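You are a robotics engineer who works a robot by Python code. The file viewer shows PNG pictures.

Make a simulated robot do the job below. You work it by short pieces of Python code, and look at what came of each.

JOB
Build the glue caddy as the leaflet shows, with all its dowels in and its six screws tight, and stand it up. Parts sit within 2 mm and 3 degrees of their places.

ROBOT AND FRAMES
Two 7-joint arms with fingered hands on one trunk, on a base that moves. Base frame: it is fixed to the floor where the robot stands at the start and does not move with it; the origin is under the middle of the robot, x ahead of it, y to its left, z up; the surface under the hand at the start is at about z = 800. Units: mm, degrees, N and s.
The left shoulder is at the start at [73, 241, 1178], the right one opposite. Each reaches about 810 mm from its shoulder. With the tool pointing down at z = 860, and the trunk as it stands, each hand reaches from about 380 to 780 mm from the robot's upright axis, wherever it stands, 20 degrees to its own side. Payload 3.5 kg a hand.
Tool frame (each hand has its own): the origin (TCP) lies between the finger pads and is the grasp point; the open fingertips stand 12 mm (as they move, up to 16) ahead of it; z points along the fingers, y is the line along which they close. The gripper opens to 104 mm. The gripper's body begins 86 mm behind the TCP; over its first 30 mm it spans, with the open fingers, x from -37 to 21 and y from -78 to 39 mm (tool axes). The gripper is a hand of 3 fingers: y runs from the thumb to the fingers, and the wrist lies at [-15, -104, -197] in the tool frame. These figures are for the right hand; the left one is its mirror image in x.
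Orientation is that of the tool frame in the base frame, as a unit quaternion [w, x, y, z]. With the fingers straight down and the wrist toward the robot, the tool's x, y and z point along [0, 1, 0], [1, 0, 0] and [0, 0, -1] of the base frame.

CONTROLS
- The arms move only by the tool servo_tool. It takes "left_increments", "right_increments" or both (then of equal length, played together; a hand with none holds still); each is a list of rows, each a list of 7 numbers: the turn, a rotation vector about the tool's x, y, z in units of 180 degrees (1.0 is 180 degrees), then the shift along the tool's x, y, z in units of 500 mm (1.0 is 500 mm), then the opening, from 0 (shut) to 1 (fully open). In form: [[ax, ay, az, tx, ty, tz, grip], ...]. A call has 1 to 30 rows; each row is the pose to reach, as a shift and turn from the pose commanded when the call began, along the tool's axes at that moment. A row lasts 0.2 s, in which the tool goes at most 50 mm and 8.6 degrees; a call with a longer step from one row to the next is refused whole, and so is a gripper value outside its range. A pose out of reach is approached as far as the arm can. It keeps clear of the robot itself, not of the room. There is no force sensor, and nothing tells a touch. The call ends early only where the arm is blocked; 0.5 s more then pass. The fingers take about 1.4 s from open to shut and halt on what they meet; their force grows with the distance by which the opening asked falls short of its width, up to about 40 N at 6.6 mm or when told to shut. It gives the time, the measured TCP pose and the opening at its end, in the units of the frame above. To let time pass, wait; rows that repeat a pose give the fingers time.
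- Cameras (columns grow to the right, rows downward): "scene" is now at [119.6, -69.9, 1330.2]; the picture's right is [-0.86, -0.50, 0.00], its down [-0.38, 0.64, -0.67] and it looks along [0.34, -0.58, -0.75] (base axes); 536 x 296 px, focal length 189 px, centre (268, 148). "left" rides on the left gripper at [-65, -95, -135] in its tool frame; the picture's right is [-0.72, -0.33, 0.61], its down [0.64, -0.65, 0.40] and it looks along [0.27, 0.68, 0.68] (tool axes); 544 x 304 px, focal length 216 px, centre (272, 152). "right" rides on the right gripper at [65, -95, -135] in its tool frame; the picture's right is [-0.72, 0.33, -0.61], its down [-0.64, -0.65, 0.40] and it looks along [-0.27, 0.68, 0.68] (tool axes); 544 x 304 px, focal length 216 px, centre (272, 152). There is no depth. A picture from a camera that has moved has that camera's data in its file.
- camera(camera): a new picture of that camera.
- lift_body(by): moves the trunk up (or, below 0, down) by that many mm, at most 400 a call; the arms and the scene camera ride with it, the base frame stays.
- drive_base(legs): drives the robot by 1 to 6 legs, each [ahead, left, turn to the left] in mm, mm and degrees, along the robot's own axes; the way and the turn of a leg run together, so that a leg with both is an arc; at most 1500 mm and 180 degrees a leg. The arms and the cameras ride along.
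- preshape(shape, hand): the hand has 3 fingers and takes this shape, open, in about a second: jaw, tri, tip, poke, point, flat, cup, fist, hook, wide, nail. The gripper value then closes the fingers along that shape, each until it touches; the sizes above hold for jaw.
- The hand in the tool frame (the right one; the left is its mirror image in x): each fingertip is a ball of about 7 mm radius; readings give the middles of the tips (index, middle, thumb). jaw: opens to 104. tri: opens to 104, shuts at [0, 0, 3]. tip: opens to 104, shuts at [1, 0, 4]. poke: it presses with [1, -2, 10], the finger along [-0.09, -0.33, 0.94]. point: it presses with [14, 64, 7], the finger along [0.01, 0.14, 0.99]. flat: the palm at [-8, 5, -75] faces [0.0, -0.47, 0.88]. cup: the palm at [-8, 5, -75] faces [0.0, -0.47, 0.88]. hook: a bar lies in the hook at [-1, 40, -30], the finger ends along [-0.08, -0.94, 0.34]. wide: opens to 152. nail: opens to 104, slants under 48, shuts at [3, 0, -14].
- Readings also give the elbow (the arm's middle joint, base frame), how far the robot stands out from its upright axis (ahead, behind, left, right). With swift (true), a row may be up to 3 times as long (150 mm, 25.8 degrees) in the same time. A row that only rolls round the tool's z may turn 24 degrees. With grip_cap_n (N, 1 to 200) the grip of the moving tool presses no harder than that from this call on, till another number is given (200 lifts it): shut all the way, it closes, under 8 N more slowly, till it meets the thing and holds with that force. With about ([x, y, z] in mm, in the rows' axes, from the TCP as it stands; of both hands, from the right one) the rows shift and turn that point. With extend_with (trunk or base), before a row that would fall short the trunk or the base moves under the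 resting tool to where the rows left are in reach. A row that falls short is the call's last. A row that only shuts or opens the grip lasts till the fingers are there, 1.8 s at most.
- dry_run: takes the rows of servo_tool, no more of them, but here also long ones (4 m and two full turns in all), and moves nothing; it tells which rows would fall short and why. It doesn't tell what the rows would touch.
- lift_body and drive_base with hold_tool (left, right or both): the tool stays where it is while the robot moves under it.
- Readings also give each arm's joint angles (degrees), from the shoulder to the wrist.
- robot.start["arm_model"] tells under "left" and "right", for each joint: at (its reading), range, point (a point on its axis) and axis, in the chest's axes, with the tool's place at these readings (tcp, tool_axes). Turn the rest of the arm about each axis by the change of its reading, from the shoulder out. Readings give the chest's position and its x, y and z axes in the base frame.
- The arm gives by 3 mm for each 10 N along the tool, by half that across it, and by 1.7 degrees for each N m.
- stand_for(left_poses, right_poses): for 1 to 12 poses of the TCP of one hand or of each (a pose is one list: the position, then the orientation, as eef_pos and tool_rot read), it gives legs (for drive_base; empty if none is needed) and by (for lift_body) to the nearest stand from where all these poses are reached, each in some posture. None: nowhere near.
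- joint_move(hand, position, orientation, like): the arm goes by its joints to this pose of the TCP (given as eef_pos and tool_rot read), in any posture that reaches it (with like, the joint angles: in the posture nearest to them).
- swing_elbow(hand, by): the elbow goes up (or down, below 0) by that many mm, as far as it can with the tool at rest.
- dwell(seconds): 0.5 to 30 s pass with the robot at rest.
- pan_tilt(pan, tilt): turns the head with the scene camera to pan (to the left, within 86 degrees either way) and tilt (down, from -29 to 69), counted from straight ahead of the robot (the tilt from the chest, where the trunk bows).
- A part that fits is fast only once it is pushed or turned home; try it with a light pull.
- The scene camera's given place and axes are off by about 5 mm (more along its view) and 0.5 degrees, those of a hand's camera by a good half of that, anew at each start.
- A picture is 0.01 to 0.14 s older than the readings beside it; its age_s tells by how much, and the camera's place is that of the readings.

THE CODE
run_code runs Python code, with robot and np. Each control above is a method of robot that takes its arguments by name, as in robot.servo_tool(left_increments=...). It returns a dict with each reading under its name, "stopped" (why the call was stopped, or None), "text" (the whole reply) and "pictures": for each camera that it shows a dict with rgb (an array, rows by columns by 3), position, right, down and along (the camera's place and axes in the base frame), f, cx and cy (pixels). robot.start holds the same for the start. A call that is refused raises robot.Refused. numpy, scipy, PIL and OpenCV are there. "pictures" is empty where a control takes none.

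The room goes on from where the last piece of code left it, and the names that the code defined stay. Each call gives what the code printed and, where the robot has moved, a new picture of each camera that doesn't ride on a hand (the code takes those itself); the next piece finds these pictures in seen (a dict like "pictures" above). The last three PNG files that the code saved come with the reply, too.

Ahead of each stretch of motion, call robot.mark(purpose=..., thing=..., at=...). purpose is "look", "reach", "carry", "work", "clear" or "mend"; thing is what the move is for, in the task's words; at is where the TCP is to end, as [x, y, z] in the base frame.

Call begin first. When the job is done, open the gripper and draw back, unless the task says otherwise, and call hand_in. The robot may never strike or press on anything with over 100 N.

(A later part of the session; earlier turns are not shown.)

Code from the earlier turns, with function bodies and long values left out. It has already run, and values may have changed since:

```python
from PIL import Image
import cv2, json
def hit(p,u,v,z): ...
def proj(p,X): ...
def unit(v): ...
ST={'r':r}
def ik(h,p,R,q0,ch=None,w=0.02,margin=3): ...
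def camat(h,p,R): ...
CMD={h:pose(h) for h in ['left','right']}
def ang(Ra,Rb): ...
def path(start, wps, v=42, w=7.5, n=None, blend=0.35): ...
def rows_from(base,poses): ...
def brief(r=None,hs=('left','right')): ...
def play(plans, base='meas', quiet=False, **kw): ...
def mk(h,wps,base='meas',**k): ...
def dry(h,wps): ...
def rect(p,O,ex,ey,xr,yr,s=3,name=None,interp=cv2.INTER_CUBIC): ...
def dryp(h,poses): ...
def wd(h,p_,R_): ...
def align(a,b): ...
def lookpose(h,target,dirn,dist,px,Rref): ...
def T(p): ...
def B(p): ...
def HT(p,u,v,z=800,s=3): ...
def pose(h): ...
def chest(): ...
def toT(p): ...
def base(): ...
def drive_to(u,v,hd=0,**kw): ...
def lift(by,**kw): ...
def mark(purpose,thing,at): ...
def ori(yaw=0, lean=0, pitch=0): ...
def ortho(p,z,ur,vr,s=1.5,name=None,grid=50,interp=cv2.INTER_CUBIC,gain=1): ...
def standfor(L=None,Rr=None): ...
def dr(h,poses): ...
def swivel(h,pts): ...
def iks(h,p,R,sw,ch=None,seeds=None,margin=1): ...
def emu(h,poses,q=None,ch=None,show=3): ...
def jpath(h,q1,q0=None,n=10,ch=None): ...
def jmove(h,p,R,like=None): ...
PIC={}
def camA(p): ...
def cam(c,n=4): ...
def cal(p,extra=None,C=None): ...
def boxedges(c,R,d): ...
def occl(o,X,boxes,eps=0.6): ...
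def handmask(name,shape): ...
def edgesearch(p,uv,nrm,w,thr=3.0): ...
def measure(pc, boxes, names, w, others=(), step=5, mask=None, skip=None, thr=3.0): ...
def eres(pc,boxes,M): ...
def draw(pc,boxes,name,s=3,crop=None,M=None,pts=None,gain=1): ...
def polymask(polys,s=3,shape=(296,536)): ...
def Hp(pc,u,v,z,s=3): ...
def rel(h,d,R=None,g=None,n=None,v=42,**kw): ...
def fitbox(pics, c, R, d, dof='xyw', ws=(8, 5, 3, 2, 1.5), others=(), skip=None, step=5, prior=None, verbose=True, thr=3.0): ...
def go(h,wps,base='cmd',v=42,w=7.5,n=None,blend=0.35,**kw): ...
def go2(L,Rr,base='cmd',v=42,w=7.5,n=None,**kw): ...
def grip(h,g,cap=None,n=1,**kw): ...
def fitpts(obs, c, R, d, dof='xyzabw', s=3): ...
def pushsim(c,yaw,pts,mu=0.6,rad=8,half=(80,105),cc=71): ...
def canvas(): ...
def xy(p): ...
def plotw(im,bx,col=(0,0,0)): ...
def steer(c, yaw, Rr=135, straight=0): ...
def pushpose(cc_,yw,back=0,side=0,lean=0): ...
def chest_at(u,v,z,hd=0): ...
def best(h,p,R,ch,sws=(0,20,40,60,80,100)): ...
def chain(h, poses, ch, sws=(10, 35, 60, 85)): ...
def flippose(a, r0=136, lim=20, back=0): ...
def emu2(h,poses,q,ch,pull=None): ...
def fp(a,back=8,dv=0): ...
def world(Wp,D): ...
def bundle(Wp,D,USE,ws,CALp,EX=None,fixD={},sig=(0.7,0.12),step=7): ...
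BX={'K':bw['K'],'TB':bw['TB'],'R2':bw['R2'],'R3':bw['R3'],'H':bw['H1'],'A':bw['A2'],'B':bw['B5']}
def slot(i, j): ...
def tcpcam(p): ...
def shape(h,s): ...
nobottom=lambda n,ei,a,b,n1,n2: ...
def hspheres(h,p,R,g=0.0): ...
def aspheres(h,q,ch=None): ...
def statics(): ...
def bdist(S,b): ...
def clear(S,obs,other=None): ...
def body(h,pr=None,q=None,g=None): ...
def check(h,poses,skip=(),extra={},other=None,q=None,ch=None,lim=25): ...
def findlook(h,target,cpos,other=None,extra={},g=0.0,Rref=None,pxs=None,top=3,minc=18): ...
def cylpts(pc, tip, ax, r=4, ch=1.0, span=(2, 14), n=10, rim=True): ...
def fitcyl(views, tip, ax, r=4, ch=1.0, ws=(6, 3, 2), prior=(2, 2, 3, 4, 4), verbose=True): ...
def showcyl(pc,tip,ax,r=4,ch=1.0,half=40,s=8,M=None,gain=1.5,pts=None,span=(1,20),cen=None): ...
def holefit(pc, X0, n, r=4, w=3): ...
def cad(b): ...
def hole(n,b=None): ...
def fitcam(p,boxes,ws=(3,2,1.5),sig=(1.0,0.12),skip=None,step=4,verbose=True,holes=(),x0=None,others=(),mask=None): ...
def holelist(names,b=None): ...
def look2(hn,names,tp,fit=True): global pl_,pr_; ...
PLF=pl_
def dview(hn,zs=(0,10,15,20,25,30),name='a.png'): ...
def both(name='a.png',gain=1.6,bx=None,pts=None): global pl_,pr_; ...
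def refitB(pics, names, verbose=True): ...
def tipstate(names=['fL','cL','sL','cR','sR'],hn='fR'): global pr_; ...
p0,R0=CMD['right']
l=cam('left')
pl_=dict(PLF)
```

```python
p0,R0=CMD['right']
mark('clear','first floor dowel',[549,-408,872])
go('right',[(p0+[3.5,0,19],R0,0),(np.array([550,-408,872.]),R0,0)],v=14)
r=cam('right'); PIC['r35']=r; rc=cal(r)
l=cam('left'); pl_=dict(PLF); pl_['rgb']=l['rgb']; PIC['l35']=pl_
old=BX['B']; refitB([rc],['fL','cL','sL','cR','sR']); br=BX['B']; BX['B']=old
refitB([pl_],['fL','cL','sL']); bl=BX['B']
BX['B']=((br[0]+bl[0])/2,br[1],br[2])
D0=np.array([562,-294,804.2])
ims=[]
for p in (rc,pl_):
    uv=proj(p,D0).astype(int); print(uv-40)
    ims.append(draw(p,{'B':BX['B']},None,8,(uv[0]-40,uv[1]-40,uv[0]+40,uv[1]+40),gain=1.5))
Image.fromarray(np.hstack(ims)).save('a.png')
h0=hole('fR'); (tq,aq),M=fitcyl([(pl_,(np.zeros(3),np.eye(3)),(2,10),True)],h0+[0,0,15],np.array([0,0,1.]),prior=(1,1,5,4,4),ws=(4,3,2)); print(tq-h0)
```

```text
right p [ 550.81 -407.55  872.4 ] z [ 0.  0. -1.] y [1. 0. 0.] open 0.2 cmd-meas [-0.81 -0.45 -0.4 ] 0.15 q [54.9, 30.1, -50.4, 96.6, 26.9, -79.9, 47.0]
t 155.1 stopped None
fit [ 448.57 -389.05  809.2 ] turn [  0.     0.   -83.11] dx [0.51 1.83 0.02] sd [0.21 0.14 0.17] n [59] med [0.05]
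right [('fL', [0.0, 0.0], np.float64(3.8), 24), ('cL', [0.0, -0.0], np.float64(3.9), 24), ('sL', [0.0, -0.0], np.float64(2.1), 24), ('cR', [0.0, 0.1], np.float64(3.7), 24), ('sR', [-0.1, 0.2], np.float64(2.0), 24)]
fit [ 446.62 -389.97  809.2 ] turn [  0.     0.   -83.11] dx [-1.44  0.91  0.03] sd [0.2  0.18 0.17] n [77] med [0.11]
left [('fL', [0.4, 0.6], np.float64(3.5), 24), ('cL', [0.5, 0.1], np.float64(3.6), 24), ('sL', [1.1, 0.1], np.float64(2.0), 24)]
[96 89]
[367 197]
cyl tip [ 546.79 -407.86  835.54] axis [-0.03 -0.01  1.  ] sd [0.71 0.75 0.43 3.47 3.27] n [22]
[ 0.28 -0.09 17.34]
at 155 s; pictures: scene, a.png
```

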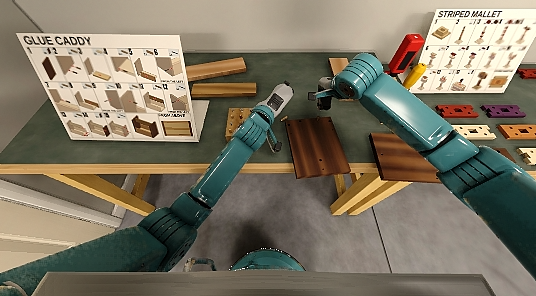

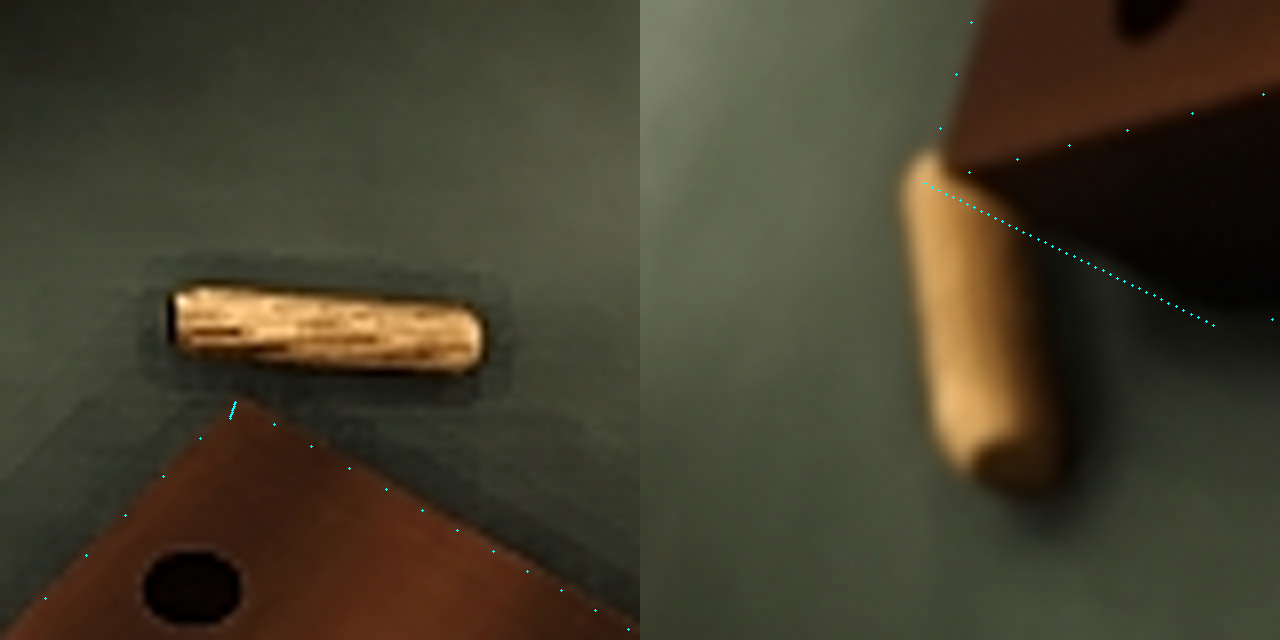

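```python
BX['B']=br
e1=hit(rc,96+175/8-.5,89+318/8-.5,804.2); e2=hit(rc,96+484/8-.5,89+342/8-.5,804.2); print(e1,e2,np.linalg.norm(e1-e2))
a=unit(e1-e2)
(t1,a1),M=fitcyl([(rc,(np.zeros(3),np.eye(3)),(2,26),True)],e1,a,prior=(1,1,0.05,0.1,4),ws=(3,2))
(t2,a2),M2=fitcyl([(rc,(np.zeros(3),np.eye(3)),(2,26),True)],e2,-a,prior=(1,1,0.05,0.1,4),ws=(3,2))
print(np.linalg.norm(t1-t2),np.degrees(np.arctan2(a[1],a[0])))
print('corner',cad(BX['B'])[0]+cad(BX['B'])[1]@[80,0,0])
pl2=fitcam(cam('left'),{'B':BX['B']},skip=nobottom,holes=holelist(['fL','cL','sL']),sig=(3,0.5))
h0=hole('fR')
(tq,aq),M3=fitcyl([(pl2,(np.zeros(3),np.eye(3)),(2,10),True)],h0+[0,0,15],np.array([0,0,1.]),prior=(1,1,5,4,4),ws=(4,3,2)); print(tq-h0)
(tq2,aq2),M4=fitcyl([(rc,(np.zeros(3),np.eye(3)),(2,10),True)],h0+[0,0,15],np.array([0,0,1.]),prior=(.1,.1,5,.1,.1),ws=(3,2)); print(tq2-h0)
Image.fromarray(np.hstack([showcyl(pl2,tq,aq,M=M3[0],gain=2,pts=[h0+[0,0,z] for z in (0,5,10,15,20)]),showcyl(rc,tq2,aq2,M=M4[0],gain=2,pts=[h0+[0,0,z] for z in (0,5,10,15,20)])])).save('a.png')
```

```text
[ 552.66 -283.42  804.2 ] [ 573.47 -306.06  804.2 ] 30.749006914855062
cyl tip [ 552.65 -283.93  804.2 ] axis [-0.68  0.74 -0.01] sd [0.42 0.27 0.05 0.1  2.53] n [24]
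cyl tip [ 572.85 -305.37  804.2 ] axis [ 0.68 -0.74  0.03] sd [0.43 0.27 0.05 0.1  2.45] n [24]
29.458419650754045 132.60951166784588
corner [ 543.22 -297.03  818.2 ]
camfit left [-0.87  1.18 -3.35 -0.08 -0.32  0.05] n 95 med 0.12 holes 3 [0.2 0.2 0.2]
cyl tip [ 547.81 -407.36  832.52] axis [-0.01 -0.    1.  ] sd [0.69 0.75 0.45 3.37 3.19] n [25]
[ 0.33 -0.05 14.32]
cyl tip [ 547.49 -407.31  835.02] axis [-0. -0.  1.] sd [0.1  0.09 0.55 0.1  0.1 ] n [25]
[ 0.01  0.01 16.82]
at 155 s; pictures: a.png
```

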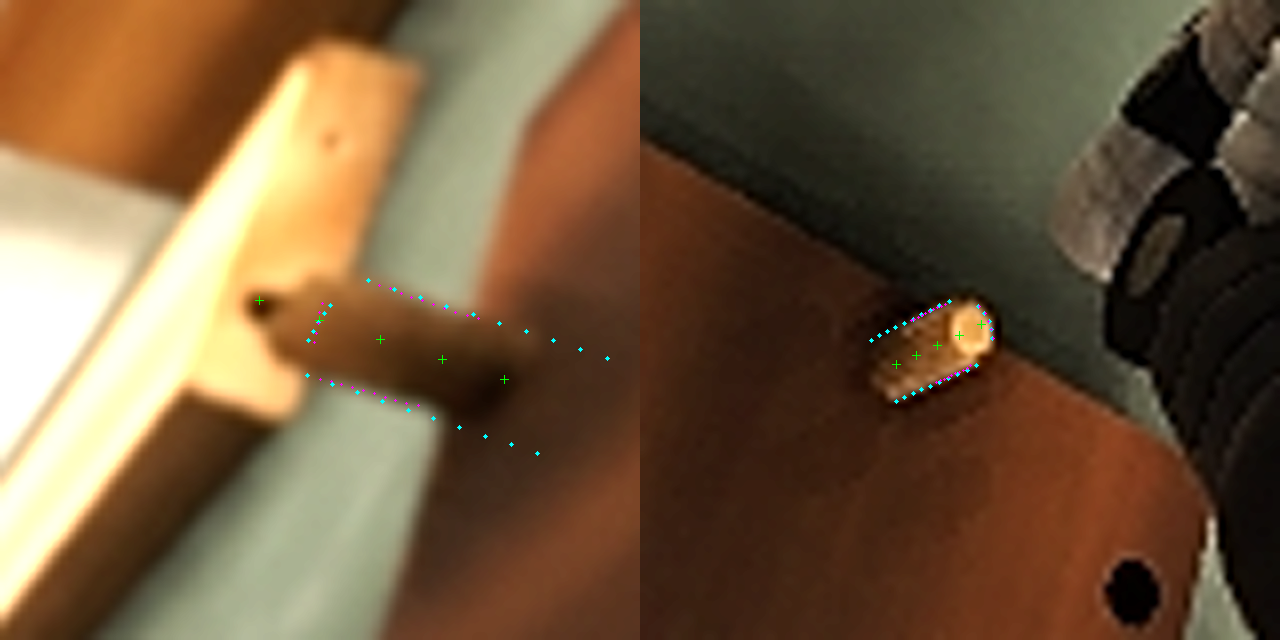

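```python
DA,DB=t1.copy(),t2.copy()
ps=mk('right',[(np.array([572,-365,858.]),ori(43),0)],'cmd')
check('right',ps)
mark('mend','fallen dowel',[572,-365,858])
play({'right':ps},'cmd')
shape('right','nail')
grip('right',18/104,cap=5)
PLF=pl2
both('a.png',gain=1.3)
```

```text
right rows 7 ikerr 0.0 jmargin 38 q [ 61.  27. -53.  77.  58. -61.  -7.] elbow [ 269. -595. 1032.] {'other': (11, 6)}
right p [ 571.04 -363.84  858.1 ] z [-0. -0. -1.] y [ 0.73  0.68 -0.  ] open 0.2 cmd-meas [ 0.96 -1.16 -0.1 ] 0.33 q [62.1, 27.2, -54.4, 77.1, 58.7, -60.7, -6.1]
t 156.9 stopped None
nail 93.5 [[-0.5, 52.2, 4.0], [-9.1, -4.3, -46.8], [-0.4, -57.3, 1.1]]
right p [ 570.89 -364.    857.9 ] z [-0. -0. -1.] y [ 0.73  0.68 -0.  ] open 18.5 cmd-meas [ 1.11 -1.    0.1 ] 0.4 q [62.0, 27.2, -54.3, 77.1, 58.6, -60.8, -5.9]
t 160.4 stopped None
tips [[2.4, 15.6, -14.1], [-8.4, -3.2, -47.0], [2.8, -17.6, -14.6]]
at 160 s; pictures: scene, a.png
```

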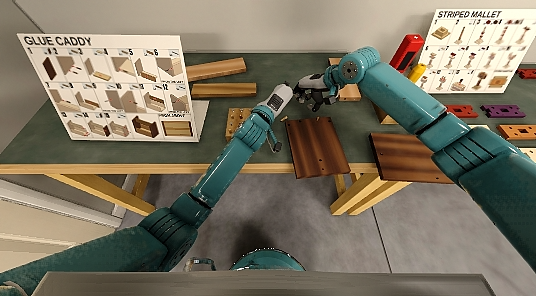

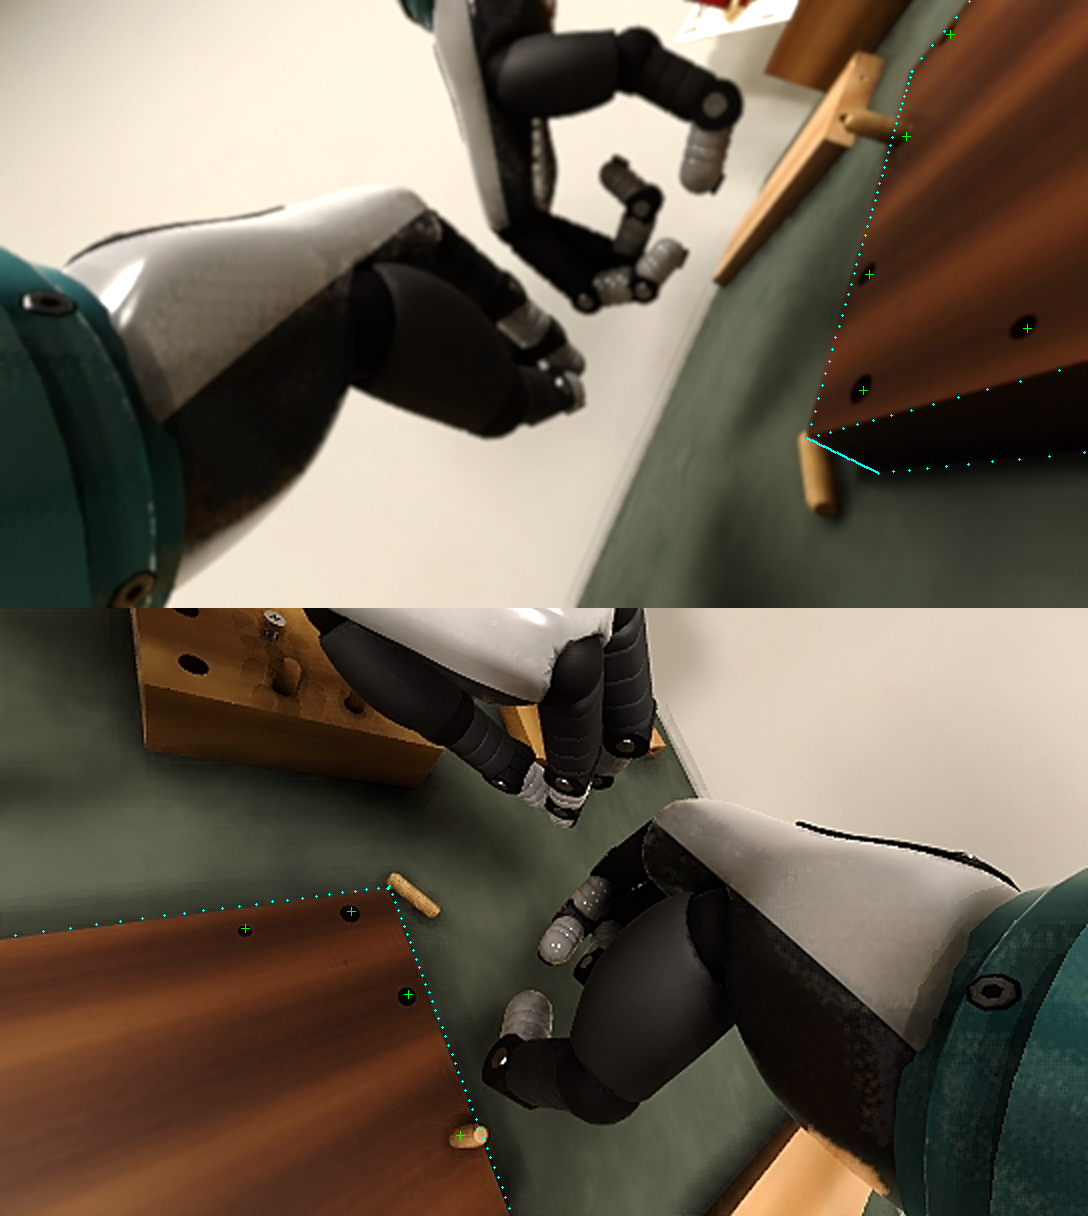

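```python
t,R_=pose('right')
im=rect(pl_,t+R_@[2.6,0,0],R_[:,1],R_[:,2],(-70,70),(-70,20),s=7)
im=np.clip(im*1.5,0,255).astype(np.uint8).copy()
for y in range(-70,71,10): cv2.line(im,((y+70)*7,0),((y+70)*7,im.shape[0]),(0,255,255) if y else (255,0,0),1)
for z in range(-70,21,10): cv2.line(im,(0,(z+70)*7),(im.shape[1],(z+70)*7),(0,255,255) if z else (255,0,0),1)
for k in (0,2):
    f=ST['r']['right_fingertips'][k]; cv2.circle(im,(int((f[1]+70)*7),int((f[2]+70)*7)),49,(255,0,255),1)
Image.fromarray(im).save('a.png')
```

```text
at 160 s; pictures: a.png
```

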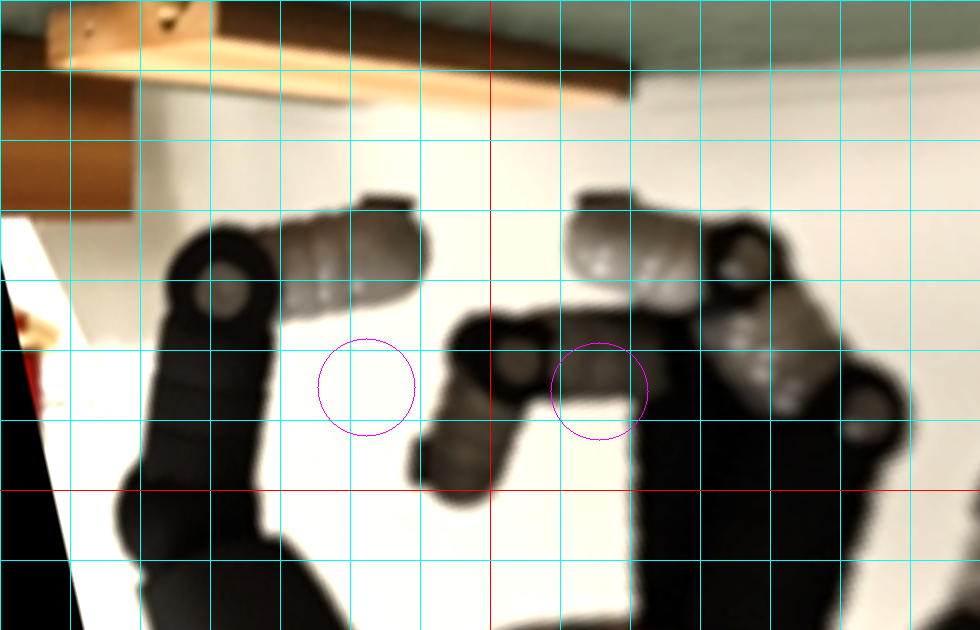

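```python
DC=(DA+DB)/2; da=unit(DB-DA); dn=np.array([-da[1],da[0],0]); yawD=np.degrees(np.arctan2(da[1],da[0])); print(DC,da,dn,yawD)
RL=ori(yawD)
pR=np.array([560,-425,862.]); RR=ori(43)
Lp=mk('left',[(DC+[0,0,60],RL,0.42)],'cmd'); Rp=mk('right',[(pR,RR,18/104)],'cmd')
qr=check('right',Rp)
oth=body('right',(pR,RR),qr,0.5)
ql=check('left',Lp+[(DC+[0,0,7],RL,0.42),(DC+dn*35+[0,0,9],RL,0.42)],other=oth)
# hand-over pose
for lean in (45,55):
  for Hc in ([560,-300,915.],[520,-290,930.]):
    Hc=np.array(Hc); Rr_=ori(10,lean); a_=Rr_[:,0]; Rl_=align(ori(-10,0)[:,2],-a_)@ori(-10,0)
    pr0=Hc-Rr_@[2.6+22,0,-12]; pl0=Hc-Rl_@[0,2,-2.6]
    q1=check('right',path((DC+dn*35+[0,0,-10],ori(43),0),[(pr0,Rr_,0)]),q=qr,other=np.array([[0,0,0,1.]]),skip=('table',))
    q2=check('left',path((DC+dn*35+[0,0,9],RL,0),[(pl0+a_*40,Rl_,0.16),(pl0,Rl_,0.16)]),q=ql,other=body('right',(pr0,Rr_),q1,0.3)[3:],skip=('table',))
```

```text
[ 562.75 -294.65  804.2 ] [ 0.69 -0.73 -0.  ] [0.73 0.69 0.  ] -46.71190587720582
right rows 2 ikerr 0.0 jmargin 54 q [ 59.  36. -51.  81.  65. -61. -12.] elbow [ 246. -637. 1040.] {}
left rows 11 ikerr 0.0 jmargin 17 q [ 61.  -6. -41.  46.  39. -57. -17.] elbow [ 285.  -46. 1025.] {'table': (-1, 9), 'Kp': (2, 10), 'B': (16, 9)}
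right rows 9 ikerr 0.0 jmargin 34 q [ 48.  25. -37.  80.  68. -51.  27.] elbow [ 232. -591.  987.] {'Kp': (23, 0), 'B': (13, 1)}
left rows 10 ikerr 0.0 jmargin 17 q [ 35.  -6. -22.  87.  26. -51.  27.] elbow [193. -38. 932.] {'Kp': (9, 0), 'other': (-9, 0)}
right rows 9 ikerr 0.0 jmargin 34 q [ 43.  29. -37.  94.  62. -53.  37.] elbow [ 210. -607.  977.] {'Kp': (21, 0), 'B': (9, 1)}
left rows 10 ikerr 0.0 jmargin 19 q [ 29.  -4. -23. 100.  23. -57.  31.] elbow [165. -29. 916.] {'Kp': (9, 0), 'other': (0, 4)}
right rows 10 ikerr 0.0 jmargin 34 q [ 45.  24. -34.  75.  80. -48.  18.] elbow [ 224. -584.  976.] {'Kp': (23, 0), 'B': (13, 1)}
left rows 9 ikerr 0.0 jmargin 18 q [ 40.  -5. -27.  86.  18. -60.  32.] elbow [212. -38. 946.] {'Kp': (11, 0), 'other': (-13, 0)}
right rows 10 ikerr 0.0 jmargin 34 q [ 40.  28. -34.  90.  73. -47.  30.] elbow [ 199. -604.  967.] {'Kp': (21, 0), 'B': (9, 1)}
left rows 9 ikerr 0.0 jmargin 19 q [ 34.  -3. -28. 100.  16. -67.  35.] elbow [189. -28. 929.] {'Kp': (11, 0), 'other': (-5, 3)}
at 160 s; pictures: none, as the robot has not moved
```

```python
mark('mend','fallen dowel',DC+[0,0,45])
go2([(DC+[0,0,45],RL,0)],[(pR,RR,18/104)])
shape('left','tri')
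go('left',[(DC+[0,0,26],RL,0.42)],n=4,grip_cap_n=4)
print(ST['r']['left_fingertips'])
l=cam('left'); r=cam('right'); lc=cal(l,np.array([1,.7,-3,0,0,0])); rc=cal(r); PIC['l36']=l; PIC['r36']=r
t,R_=pose('left'); tips=[t+R_@f for f in ST['r']['left_fingertips']]
Image.fromarray(np.vstack([draw(lc,{'B':BX['B']},None,2,pts=[DA,DB]+tips,gain=1.4),draw(rc,{'B':BX['B']},None,2,pts=[DA,DB]+tips,gain=1.4)])).save('a.png')
```

```text
left p [ 562.33 -294.58  849.5 ] z [-0. -0. -1.] y [ 0.69 -0.73 -0.  ] open 0.0 cmd-meas [ 0.42 -0.07 -0.3 ] 0.23 q [61.9, -1.5, -50.3, 60.4, 40.4, -62.5, -3.4]
right p [ 559.65 -427.18  862.7 ] z [-0. -0. -1.] y [ 0.73  0.69 -0.  ] open 18.0 cmd-meas [ 0.35  2.18 -0.7 ] 0.23 q [59.4, 35.9, -51.0, 81.6, 64.5, -61.1, -11.7]
t 162.6 stopped None
tri 97.2 [[-9.6, 54.2, 4.1], [8.6, 54.9, 4.7], [0.0, -55.2, 2.8]]
left p [ 561.77 -294.26  829.5 ] z [-0. -0. -1.] y [ 0.69 -0.73  0.  ] open 50.2 cmd-meas [ 0.98 -0.39  0.7 ] 0.19 q [61.7, -1.1, -53.7, 57.8, 42.0, -58.3, -3.1]
t 164.9 stopped None
[[-9.6, 31.6, 4.7], [8.7, 30.2, 3.6], [-0.1, -31.9, 2.8]]
at 165 s; pictures: scene, a.png
```

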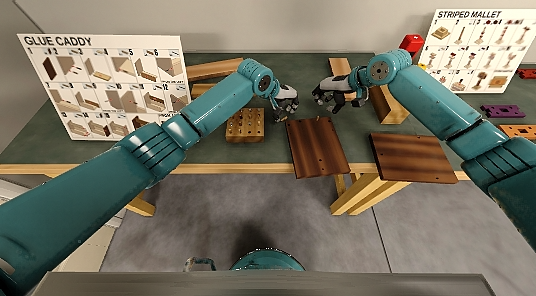

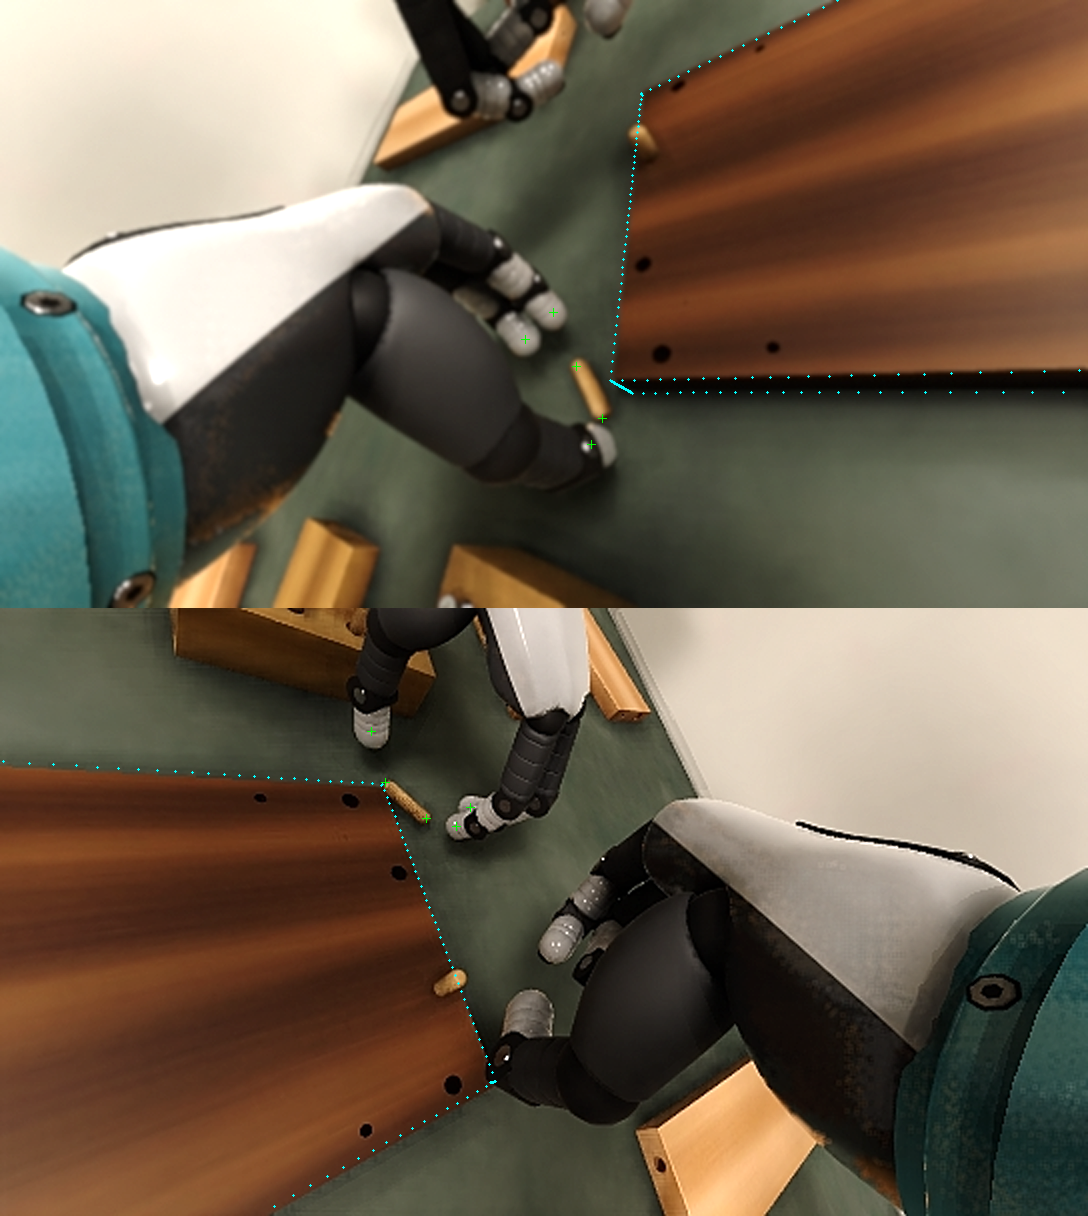

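```python
lf=fitcam(l,{'B':BX['B']},skip=nobottom,holes=holelist(['fL','cL','sL','cR','sR']),sig=(2,0.2),x0=np.array([1,.7,-3,0,0,0.])); print(lf['tcp'][0],pose('left')[0],CMD['left'][0])
p0=DC+[0.5,0,0]; p0[2]=811.3
go('left',[(p0+[0,0,6],RL,0.38),(p0,RL,0.36)],v=10)
grip('left',0.22,cap=3)
r=cam('right'); rc=cal(r); uv=proj(rc,DC).astype(int); l=cam('left'); lc=cal(l,lf['x']); u2=proj(lc,DC).astype(int)
Image.fromarray(np.hstack([draw(rc,{},None,6,(uv[0]-50,uv[1]-50,uv[0]+50,uv[1]+50),pts=[DA,DB],gain=1.4),draw(lc,{},None,6,(u2[0]-50,u2[1]-50,u2[0]+50,u2[1]+50),pts=[DA,DB],gain=1.4)])).save('a.png')
```

```text
camfit left [ 0.32  1.29 -2.07 -0.11  0.01 -0.07] n 107 med 0.16 holes 5 [0.2 0.2 0.4 0.2 0.2]
[ 560.35 -292.22  830.92] [ 561.77 -294.26  829.5 ] [ 562.75 -294.65  830.2 ]
left p [ 562.83 -294.49  811.7 ] z [-0. -0. -1.] y [ 0.69 -0.73  0.  ] open 39.1 cmd-meas [ 0.42 -0.16 -0.4 ] 0.16 q [62.0, -1.4, -56.2, 54.5, 43.8, -54.8, -3.7]
t 166.1 stopped None
left p [ 562.35 -294.89  811.8 ] z [-0. -0. -1.] y [ 0.69 -0.73 -0.  ] open 27.9 cmd-meas [ 0.91  0.24 -0.5 ] 0.12 q [62.0, -1.4, -56.1, 54.5, 43.8, -54.9, -3.7]
t 166.8 stopped None
tips [[-9.0, 18.4, 4.1], [9.1, 19.0, 4.3], [0.4, -22.0, 3.1]]
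at 167 s; pictures: scene, a.png
```

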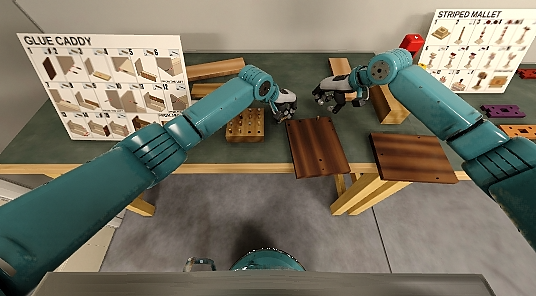

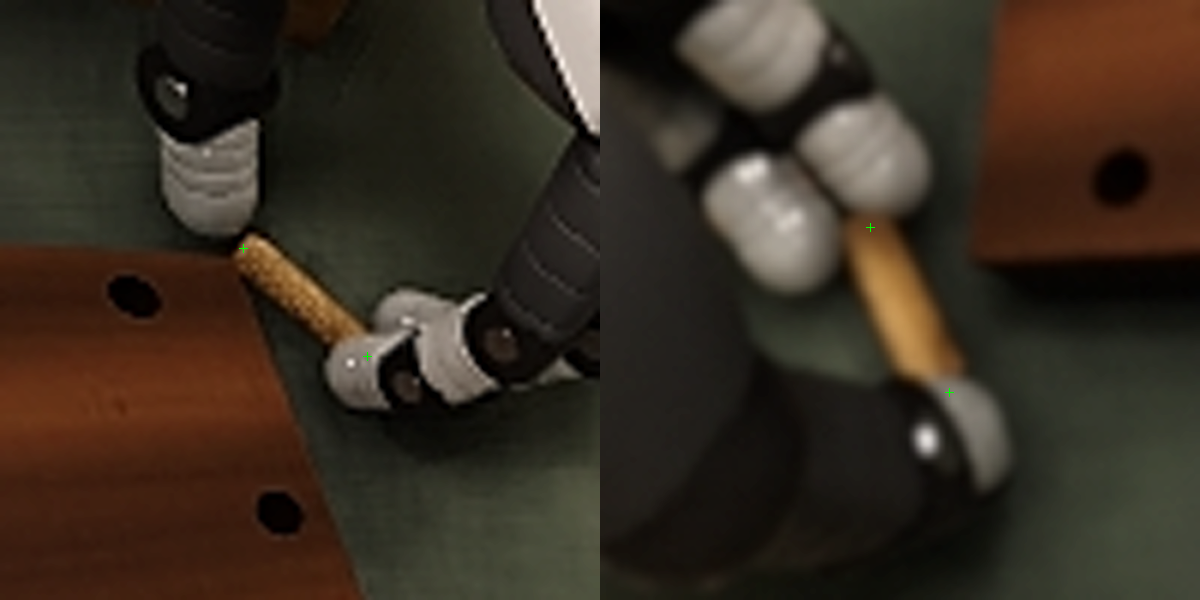

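```python
p0=CMD['left'][0].copy(); p1=p0+[34,-14,0]
mark('mend','slide the fallen dowel clear of the panel',p1)
ps=mk('left',[(p0+[1.5,-1.5,-0.5],RL,0.17)],'cmd',n=2)
ps+=path(ps[-1],[(p1+[0,0,-0.5],RL,0.17)],v=8)
check('left',ps,skip=('table',),other=body('right',g=0.5))
play({'left':ps},'cmd')
print(ST['r']['left_fingertips'])
r=cam('right'); rc=cal(r); uv=proj(rc,DC+[34,-14,0]).astype(int); l=cam('left'); lc=cal(l,lf['x']); u2=proj(lc,DC+[34,-14,0]).astype(int)
Image.fromarray(np.hstack([draw(rc,{},None,6,(uv[0]-50,uv[1]-50,uv[0]+50,uv[1]+50),gain=1.4),draw(lc,{},None,6,(u2[0]-50,u2[1]-50,u2[0]+50,u2[1]+50),gain=1.4)])).save('a.png')
```

```text
left rows 8 ikerr 0.0 jmargin 9 q [ 71. -14. -52.  24.  52. -46. -20.] elbow [ 297.  -92. 1071.] {'B': (8, 1)}
left p [ 595.93 -308.27  812.2 ] z [-0.  0. -1.] y [ 0.69 -0.73 -0.  ] open 19.8 cmd-meas [ 1.32 -0.38 -1.4 ] 0.16 q [72.4, -10.9, -64.2, 28.0, 60.9, -44.7, -15.1]
t 169.0 stopped None
[[-9.3, 13.1, 3.2], [8.8, 14.3, 3.0], [0.3, -18.5, 1.4]]
at 169 s; pictures: scene, a.png
```

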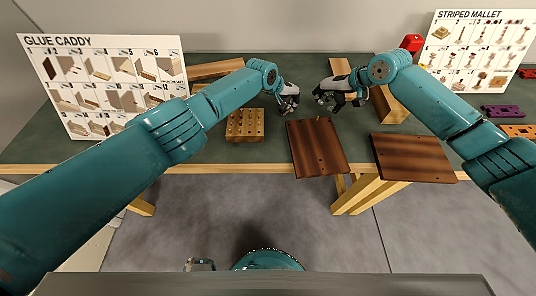

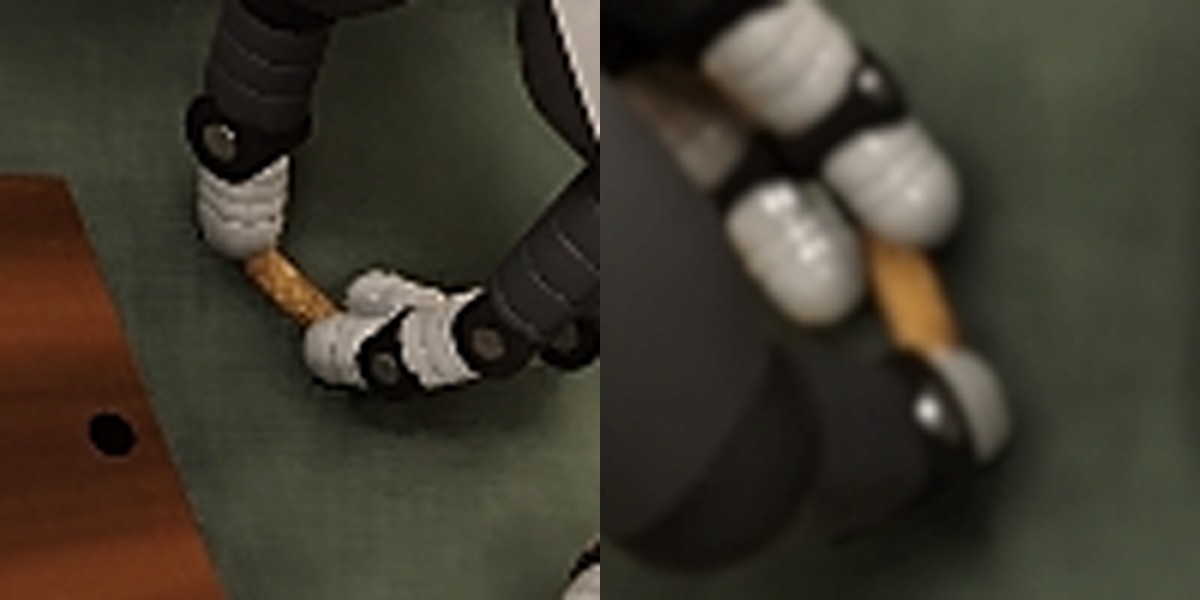

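```python
p1=CMD['left'][0].copy()
Hc=np.array([525,-300,925.]); Rr_=ori(10,45); a_=Rr_[:,0]; Rl_=align(ori(-10,0)[:,2],-a_)@ori(-10,0)
pl0=Hc-Rl_@[0,2,-2.6]; plw=pl0+a_*65
ps=[(p1,RL,0.30),(p1+[0,0,1],RL,0.36),(p1+[0,0,5],RL,0.38)]
ps+=path(ps[-1],[(p1+[-8,8,55],RL,0.36),(plw,Rl_,0.16)])
check('left',ps,skip=('table',),other=body('right',g=0.5))
mark('clear','fallen dowel',plw)
play({'left':ps},'cmd')
r=cam('right'); rc=fitcam(r,{'B':BX['B']},skip=nobottom,holes=holelist(['fL','cL','sL','cR','sR'])); PIC['r37']=rc
def fitlying(rc,DA,DB):
    a=unit(DA-DB)
    (t1,a1),M=fitcyl([(rc,(np.zeros(3),np.eye(3)),(2,26),True)],DA,a,prior=(2,2,0.05,0.1,6),ws=(5,3,2),verbose=False)
    (t2,a2),M2=fitcyl([(rc,(np.zeros(3),np.eye(3)),(2,26),True)],DB,-a,prior=(2,2,0.05,0.1,6),ws=(5,3,2),verbose=False)
    print(t1,t2,np.linalg.norm(t1-t2),np.degrees(np.arctan2(*(t2-t1)[1::-1]))); return t1,t2,M,M2
DA2,DB2,M,M2=fitlying(rc,DA+[35,-15,0],DB+[35,-15,0])
Image.fromarray(showcyl(rc,DA2,unit(DA2-DB2),M=M[0],span=(1,29),pts=[DA2,DB2])).save('a.png')
```

```text
left rows 13 ikerr 0.0 jmargin 10 q [ 43.  20. -41. 107.  31. -53.  58.] elbow [218.  88. 963.] {'B': (22, 1)}
left p [ 514.67 -255.69  967.4 ] z [ 0.12 -0.69 -0.71] y [ 0.97 -0.08  0.24] open 17.8 cmd-meas [ 0.73 -0.7   1.24] 0.21 q [54.9, 29.3, -57.3, 107.6, 29.7, -46.2, 74.9]
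t 172.7 stopped None
camfit right [ 0.47 -0.37 -0.77 -0.03  0.01  0.07] n 93 med 0.14 holes 4 [0.  0.  0.1 0.1]
[ 590.92 -302.74  804.2 ] [ 609.01 -322.27  804.2 ] 26.624439298374114 -47.18567641943311
at 173 s; pictures: scene, a.png
```

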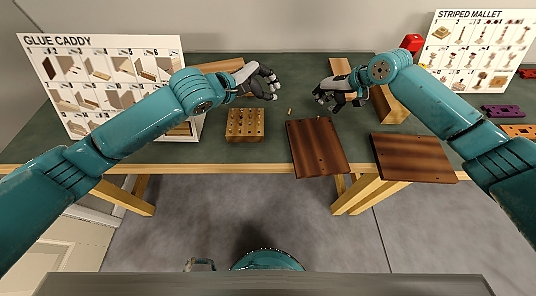

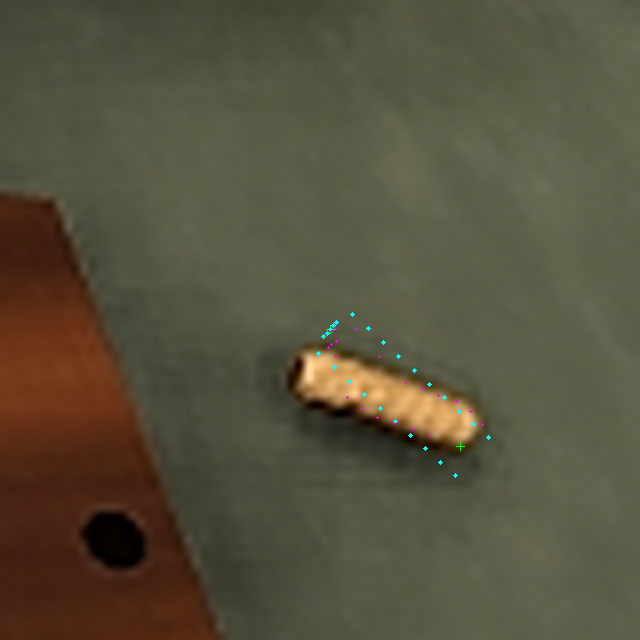

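```python
uv0=proj(rc,DA2).astype(int)-40
e1=hit(rc,uv0[0]+300/8-.5,uv0[1]+376/8-.5,804.2); e2=hit(rc,uv0[0]+476/8-.5,uv0[1]+428/8-.5,804.2); print(e1,e2)
DA2,DB2,M,M2=fitlying(rc,e1,e2)
Image.fromarray(showcyl(rc,DA2,unit(DA2-DB2),M=M[0],span=(1,29),pts=[DA2,DB2])).save('a.png')
da=unit(DB2-DA2); yw=np.degrees(np.arctan2(da[1],da[0]))+90; RR=ori(yw); G=(DA2+DB2)/2+da*8.5
pg=G-RR@[2.6,-1,0]; pg[2]=800.2-7.5; print(yw,G,pg,'thumb joint',pg+RR@[2.6,-38,-21])
ps=mk('right',[(pg+[0,0,45],RR,18/104),(pg+[0,0,14],RR,18/104)],'cmd'); check('right',ps,skip=('table',))
```

```text
[ 583.03 -311.8   804.2 ] [ 613.23 -318.61  804.2 ]
[ 584.55 -311.69  804.2 ] [ 611.79 -317.47  804.2 ] 27.841614103795088 -11.989782673721232
78.01021732627876 [ 606.49 -316.35  804.2 ] [ 609.24 -315.91  792.7 ] thumb joint [ 598.8  -352.54  813.7 ]
right rows 7 ikerr 10.4 jmargin 9 q [ 77.  -2. -50.  11.  84. -63. -81.] elbow [ 321. -449. 1092.] {}
at 173 s; pictures: a.png
```

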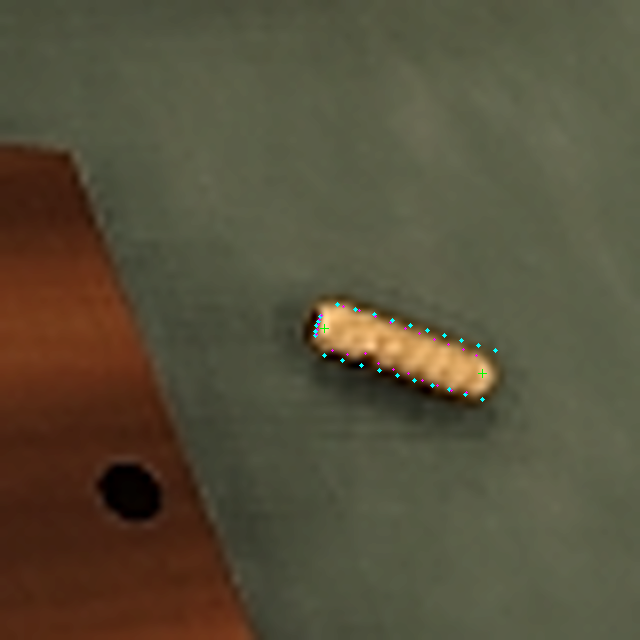

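```python
print(base(),chest()[0])
DC2=(e1+e2)/2; da=unit(e2-e1); RR=ori(77.6); G=DC2+da*8.5; pg=G-RR@[2.6,-1,0]; pg[2]=792.7
for du,dv in ((60,0),(80,0),(80,-30),(100,0)):
    c0,Rc=chest(); ch=(c0+[du,dv,0],Rc); d=np.array([du,dv,0])
    ps=path((CMD['right'][0]+d,CMD['right'][1],.17),[(pg+[0,0,45],RR,.17),(pg,RR,.17)])
    q=check('right',ps,ch=ch,skip=('table',),other=np.array([[0,0,0,1.]]))
    Hc=np.array([525,-300,925.])+d; pr0=Hc-Rr_@[2.6+23.5,0,-12]
    q=check('right',path(ps[-1],[(pg+[0,0,40],RR,0),(pr0,Rr_,0)]),q=q,ch=ch,skip=('table',),other=np.array([[0,0,0,1.]]))
```

```text
(array([ -38.39, -240.42,    0.  ]), 0.20000000000000284) [  14.46 -238.63 1189.1 ]
right rows 7 ikerr 0.0 jmargin 38 q [ 63.  15. -55.  52.  79. -64. -58.] elbow [ 347. -532. 1027.] {}
right rows 13 ikerr 0.0 jmargin 39 q [ 45.  30. -39.  92.  65. -51.  36.] elbow [ 272. -617.  983.] {}
right rows 7 ikerr 0.0 jmargin 42 q [ 60.  19. -56.  61.  78. -63. -53.] elbow [ 356. -553. 1018.] {}
right rows 13 ikerr 0.0 jmargin 43 q [ 45.  31. -39.  92.  65. -51.  36.] elbow [ 292. -617.  984.] {}
right rows 7 ikerr 0.0 jmargin 38 q [ 61.  15. -57.  60.  76. -62. -50.] elbow [ 361. -563. 1019.] {}
right rows 13 ikerr 0.0 jmargin 39 q [ 44.  30. -38.  92.  65. -51.  36.] elbow [ 292. -646.  982.] {}
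right rows 7 ikerr 0.0 jmargin 45 q [ 58.  22. -57.  69.  77. -62. -48.] elbow [ 365. -570. 1011.] {}
right rows 13 ikerr 0.0 jmargin 46 q [ 45.  31. -39.  92.  65. -50.  36.] elbow [ 313. -618.  984.] {}
at 173 s; pictures: none, as the robot has not moved
```

```python
mark('mend','fallen dowel',pg+[0,0,16])
b0=base()[0]; drive_to(b0[0]+70,b0[1],0.2)
go('right',[(pg+[0,-8,50],RR,18/104),(pg+[0,0,16],RR,18/104)])
r=cam('right'); rc=fitcam(r,{'B':BX['B']},skip=nobottom,holes=holelist(['fL','cL','sL','cR','sR']),sig=(3,0.3),ws=(6,3,2,1.5)); PIC['r38']=rc
t,R_=rc['tcp']; ft=ST['r']['right_fingertips']; print(t,CMD['right'][0],ft)
draw(rc,{'B':BX['B']},'a.png',2,pts=[e1,e2]+[t+R_@f for f in ft],gain=1.4)
uv=proj(rc,DC2).astype(int); print(uv-40); draw(rc,{},'b.png',8,(uv[0]-40,uv[1]-40,uv[0]+40,uv[1]+40),pts=[e1,e2]+[t+R_@f for f in ft],gain=1.4);
```

```text
base T (array([  32.01, -238.68,    0.  ]), -0.09999999999999787) stopped None
right p [ 608.12 -317.86  807.3 ] z [-0. -0. -1.] y [ 0.22  0.98 -0.  ] open 18.0 cmd-meas [1.06 1.2  1.4 ] 0.27 q [62.0, 18.1, -55.2, 60.7, 78.3, -65.0, -52.1]
t 175.8 stopped None
camfit right [ 1.37 -1.5   0.34  0.    0.1   0.07] n 97 med 0.07 holes 3 [0.1 0.1 0.1]
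[ 608.71 -316.19  808.61] [ 609.18 -316.66  808.7 ] [[2.4, 15.6, -14.1], [-10.0, -3.8, -47.6], [2.2, -16.6, -15.1]]
[210 146]
at 176 s; pictures: scene, a.png, b.png
```

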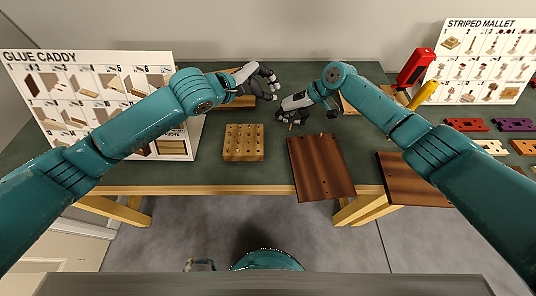

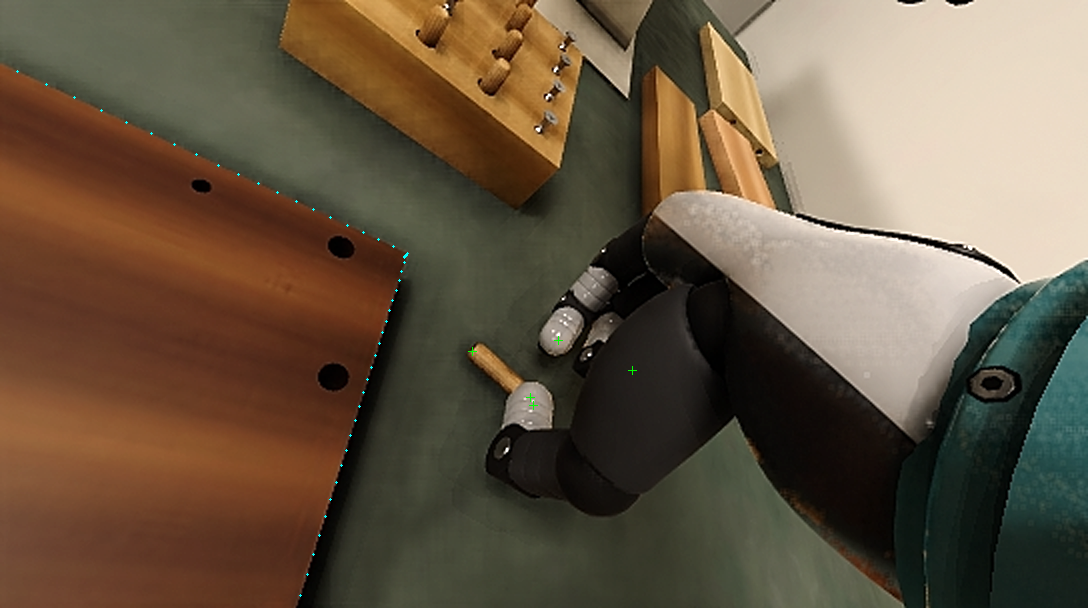

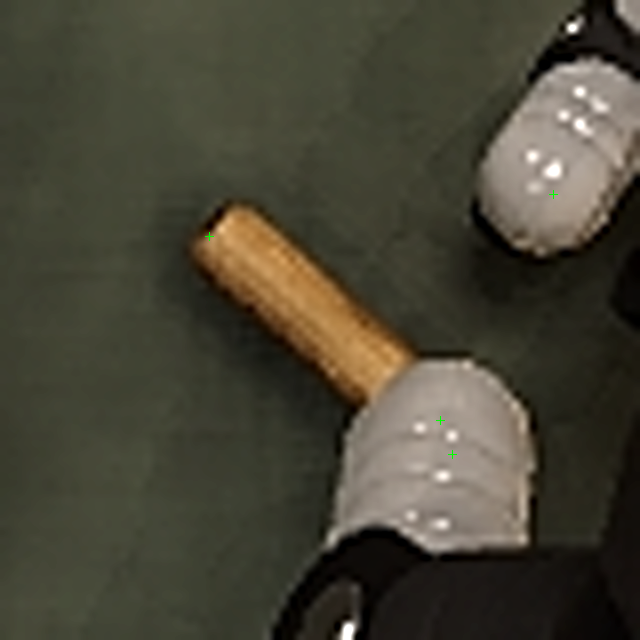

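```python
p0=CMD['right'][0].copy(); p1=p0+[-0.6,-0.3,-16.5]
mark('mend','pick up the fallen dowel',p1)
go('right',[(p1,RR,18/104)],v=7)
grip('right',0,cap=5)
play({'right':[(p1+[0,0,8*k],RR,0) for k in (1,2,3,4)]},'cmd')
print(ST['r']['right_fingertips'])
r=cam('right'); rc=cal(r); PIC['r39']=r; t,R_=pose('right')
uv=proj(rc,t+R_@[10,0,-12]).astype(int); draw(rc,{},'b.png',8,(uv[0]-40,uv[1]-40,uv[0]+40,uv[1]+40),gain=1.4); print(uv-40)
```

```text
right p [ 606.63 -317.37  793.7 ] z [ 0. -0. -1.] y [ 0.22  0.98 -0.  ] open 18.0 cmd-meas [ 1.94  0.41 -1.5 ] 0.27 q [61.0, 17.3, -55.2, 58.6, 78.2, -63.7, -53.9]
t 176.9 stopped None
right p [ 606.84 -317.61  793.7 ] z [ 0. -0. -1.] y [ 0.22  0.98 -0.  ] open 2.9 cmd-meas [ 1.74  0.65 -1.5 ] 0.27 q [61.0, 17.2, -55.1, 58.5, 78.2, -63.7, -54.0]
t 178.5 stopped None
tips [[4.4, 5.7, -13.5], [-8.8, -4.6, -52.3], [2.6, -12.0, -14.6]]
right p [ 607.08 -317.41  824.5 ] z [ 0.   -0.01 -1.  ] y [ 0.22  0.98 -0.01] open 2.6 cmd-meas [ 1.5   0.45 -0.3 ] 0.37 q [62.6, 19.1, -54.6, 63.7, 77.8, -66.6, -49.6]
t 179.7 stopped None
[[4.4, 5.7, -13.5], [-9.1, -3.8, -56.6], [2.6, -12.0, -14.6]]
[224 139]
at 180 s; pictures: scene, b.png
```

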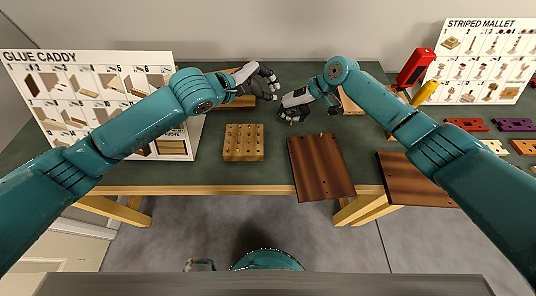

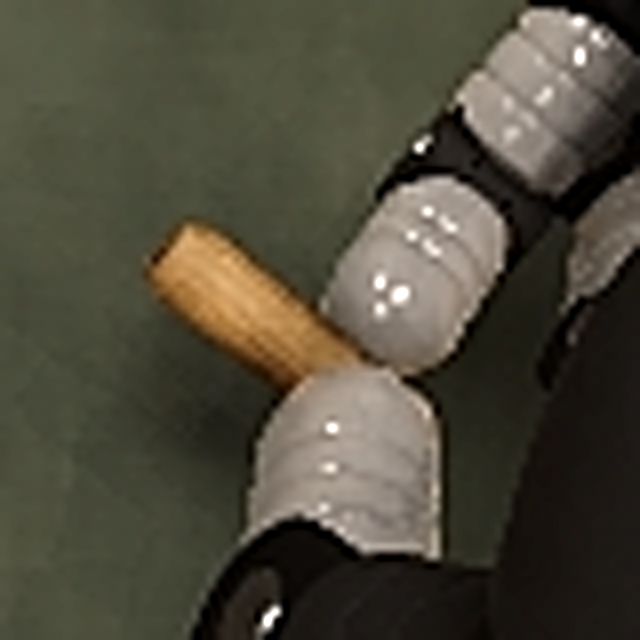

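```python
Hc=np.array([595,-298,925.]); tpR=np.array([26.,-3,-11]); pr0=Hc-Rr_@tpR
ps=mk('right',[(pr0,Rr_,0)],'cmd',w=6); check('right',ps,skip=('table',))
mark('mend','hand the fallen dowel to the left hand',pr0)
play({'right':ps},'cmd')
print(ST['r']['right_fingertips'],ST['r']['left_fingertips'])
XL=np.array([0.7,1.0,-2.5,0,0,0])
r=cam('right'); rc=cal(r); l=cam('left'); lc=cal(l,XL); PIC['r40']=r; PIC['l40']=l
t,R_=tcpcam(r); tl,Rl=tcpcam(l)
pts=[t+R_@tpR]+[tl+Rl@f for f in ST['r']['left_fingertips']]
Image.fromarray(np.vstack([draw(lc,{'B':BX['B']},None,2,pts=pts,gain=1.3),draw(rc,{'B':BX['B']},None,2,pts=pts,gain=1.3)])).save('a.png')
```

```text
right rows 15 ikerr 0.0 jmargin 42 q [ 45.  30. -38.  92.  64. -51.  36.] elbow [ 285. -614.  981.] {}
right p [ 600.12 -309.08  899.3 ] z [-0.12  0.69 -0.71] y [0.98 0.17 0.  ] open 2.1 cmd-meas [-0.33  1.16 -0.46] 0.24 q [45.7, 31.0, -40.2, 91.7, 65.2, -50.1, 36.3]
t 183.1 stopped None
[[4.6, 6.1, -12.9], [-9.4, -3.3, -57.1], [2.6, -12.0, -14.6]] [[-8.6, 15.1, 3.9], [8.0, 15.3, 4.2], [0.5, -15.9, 3.0]]
at 183 s; pictures: scene, a.png
```

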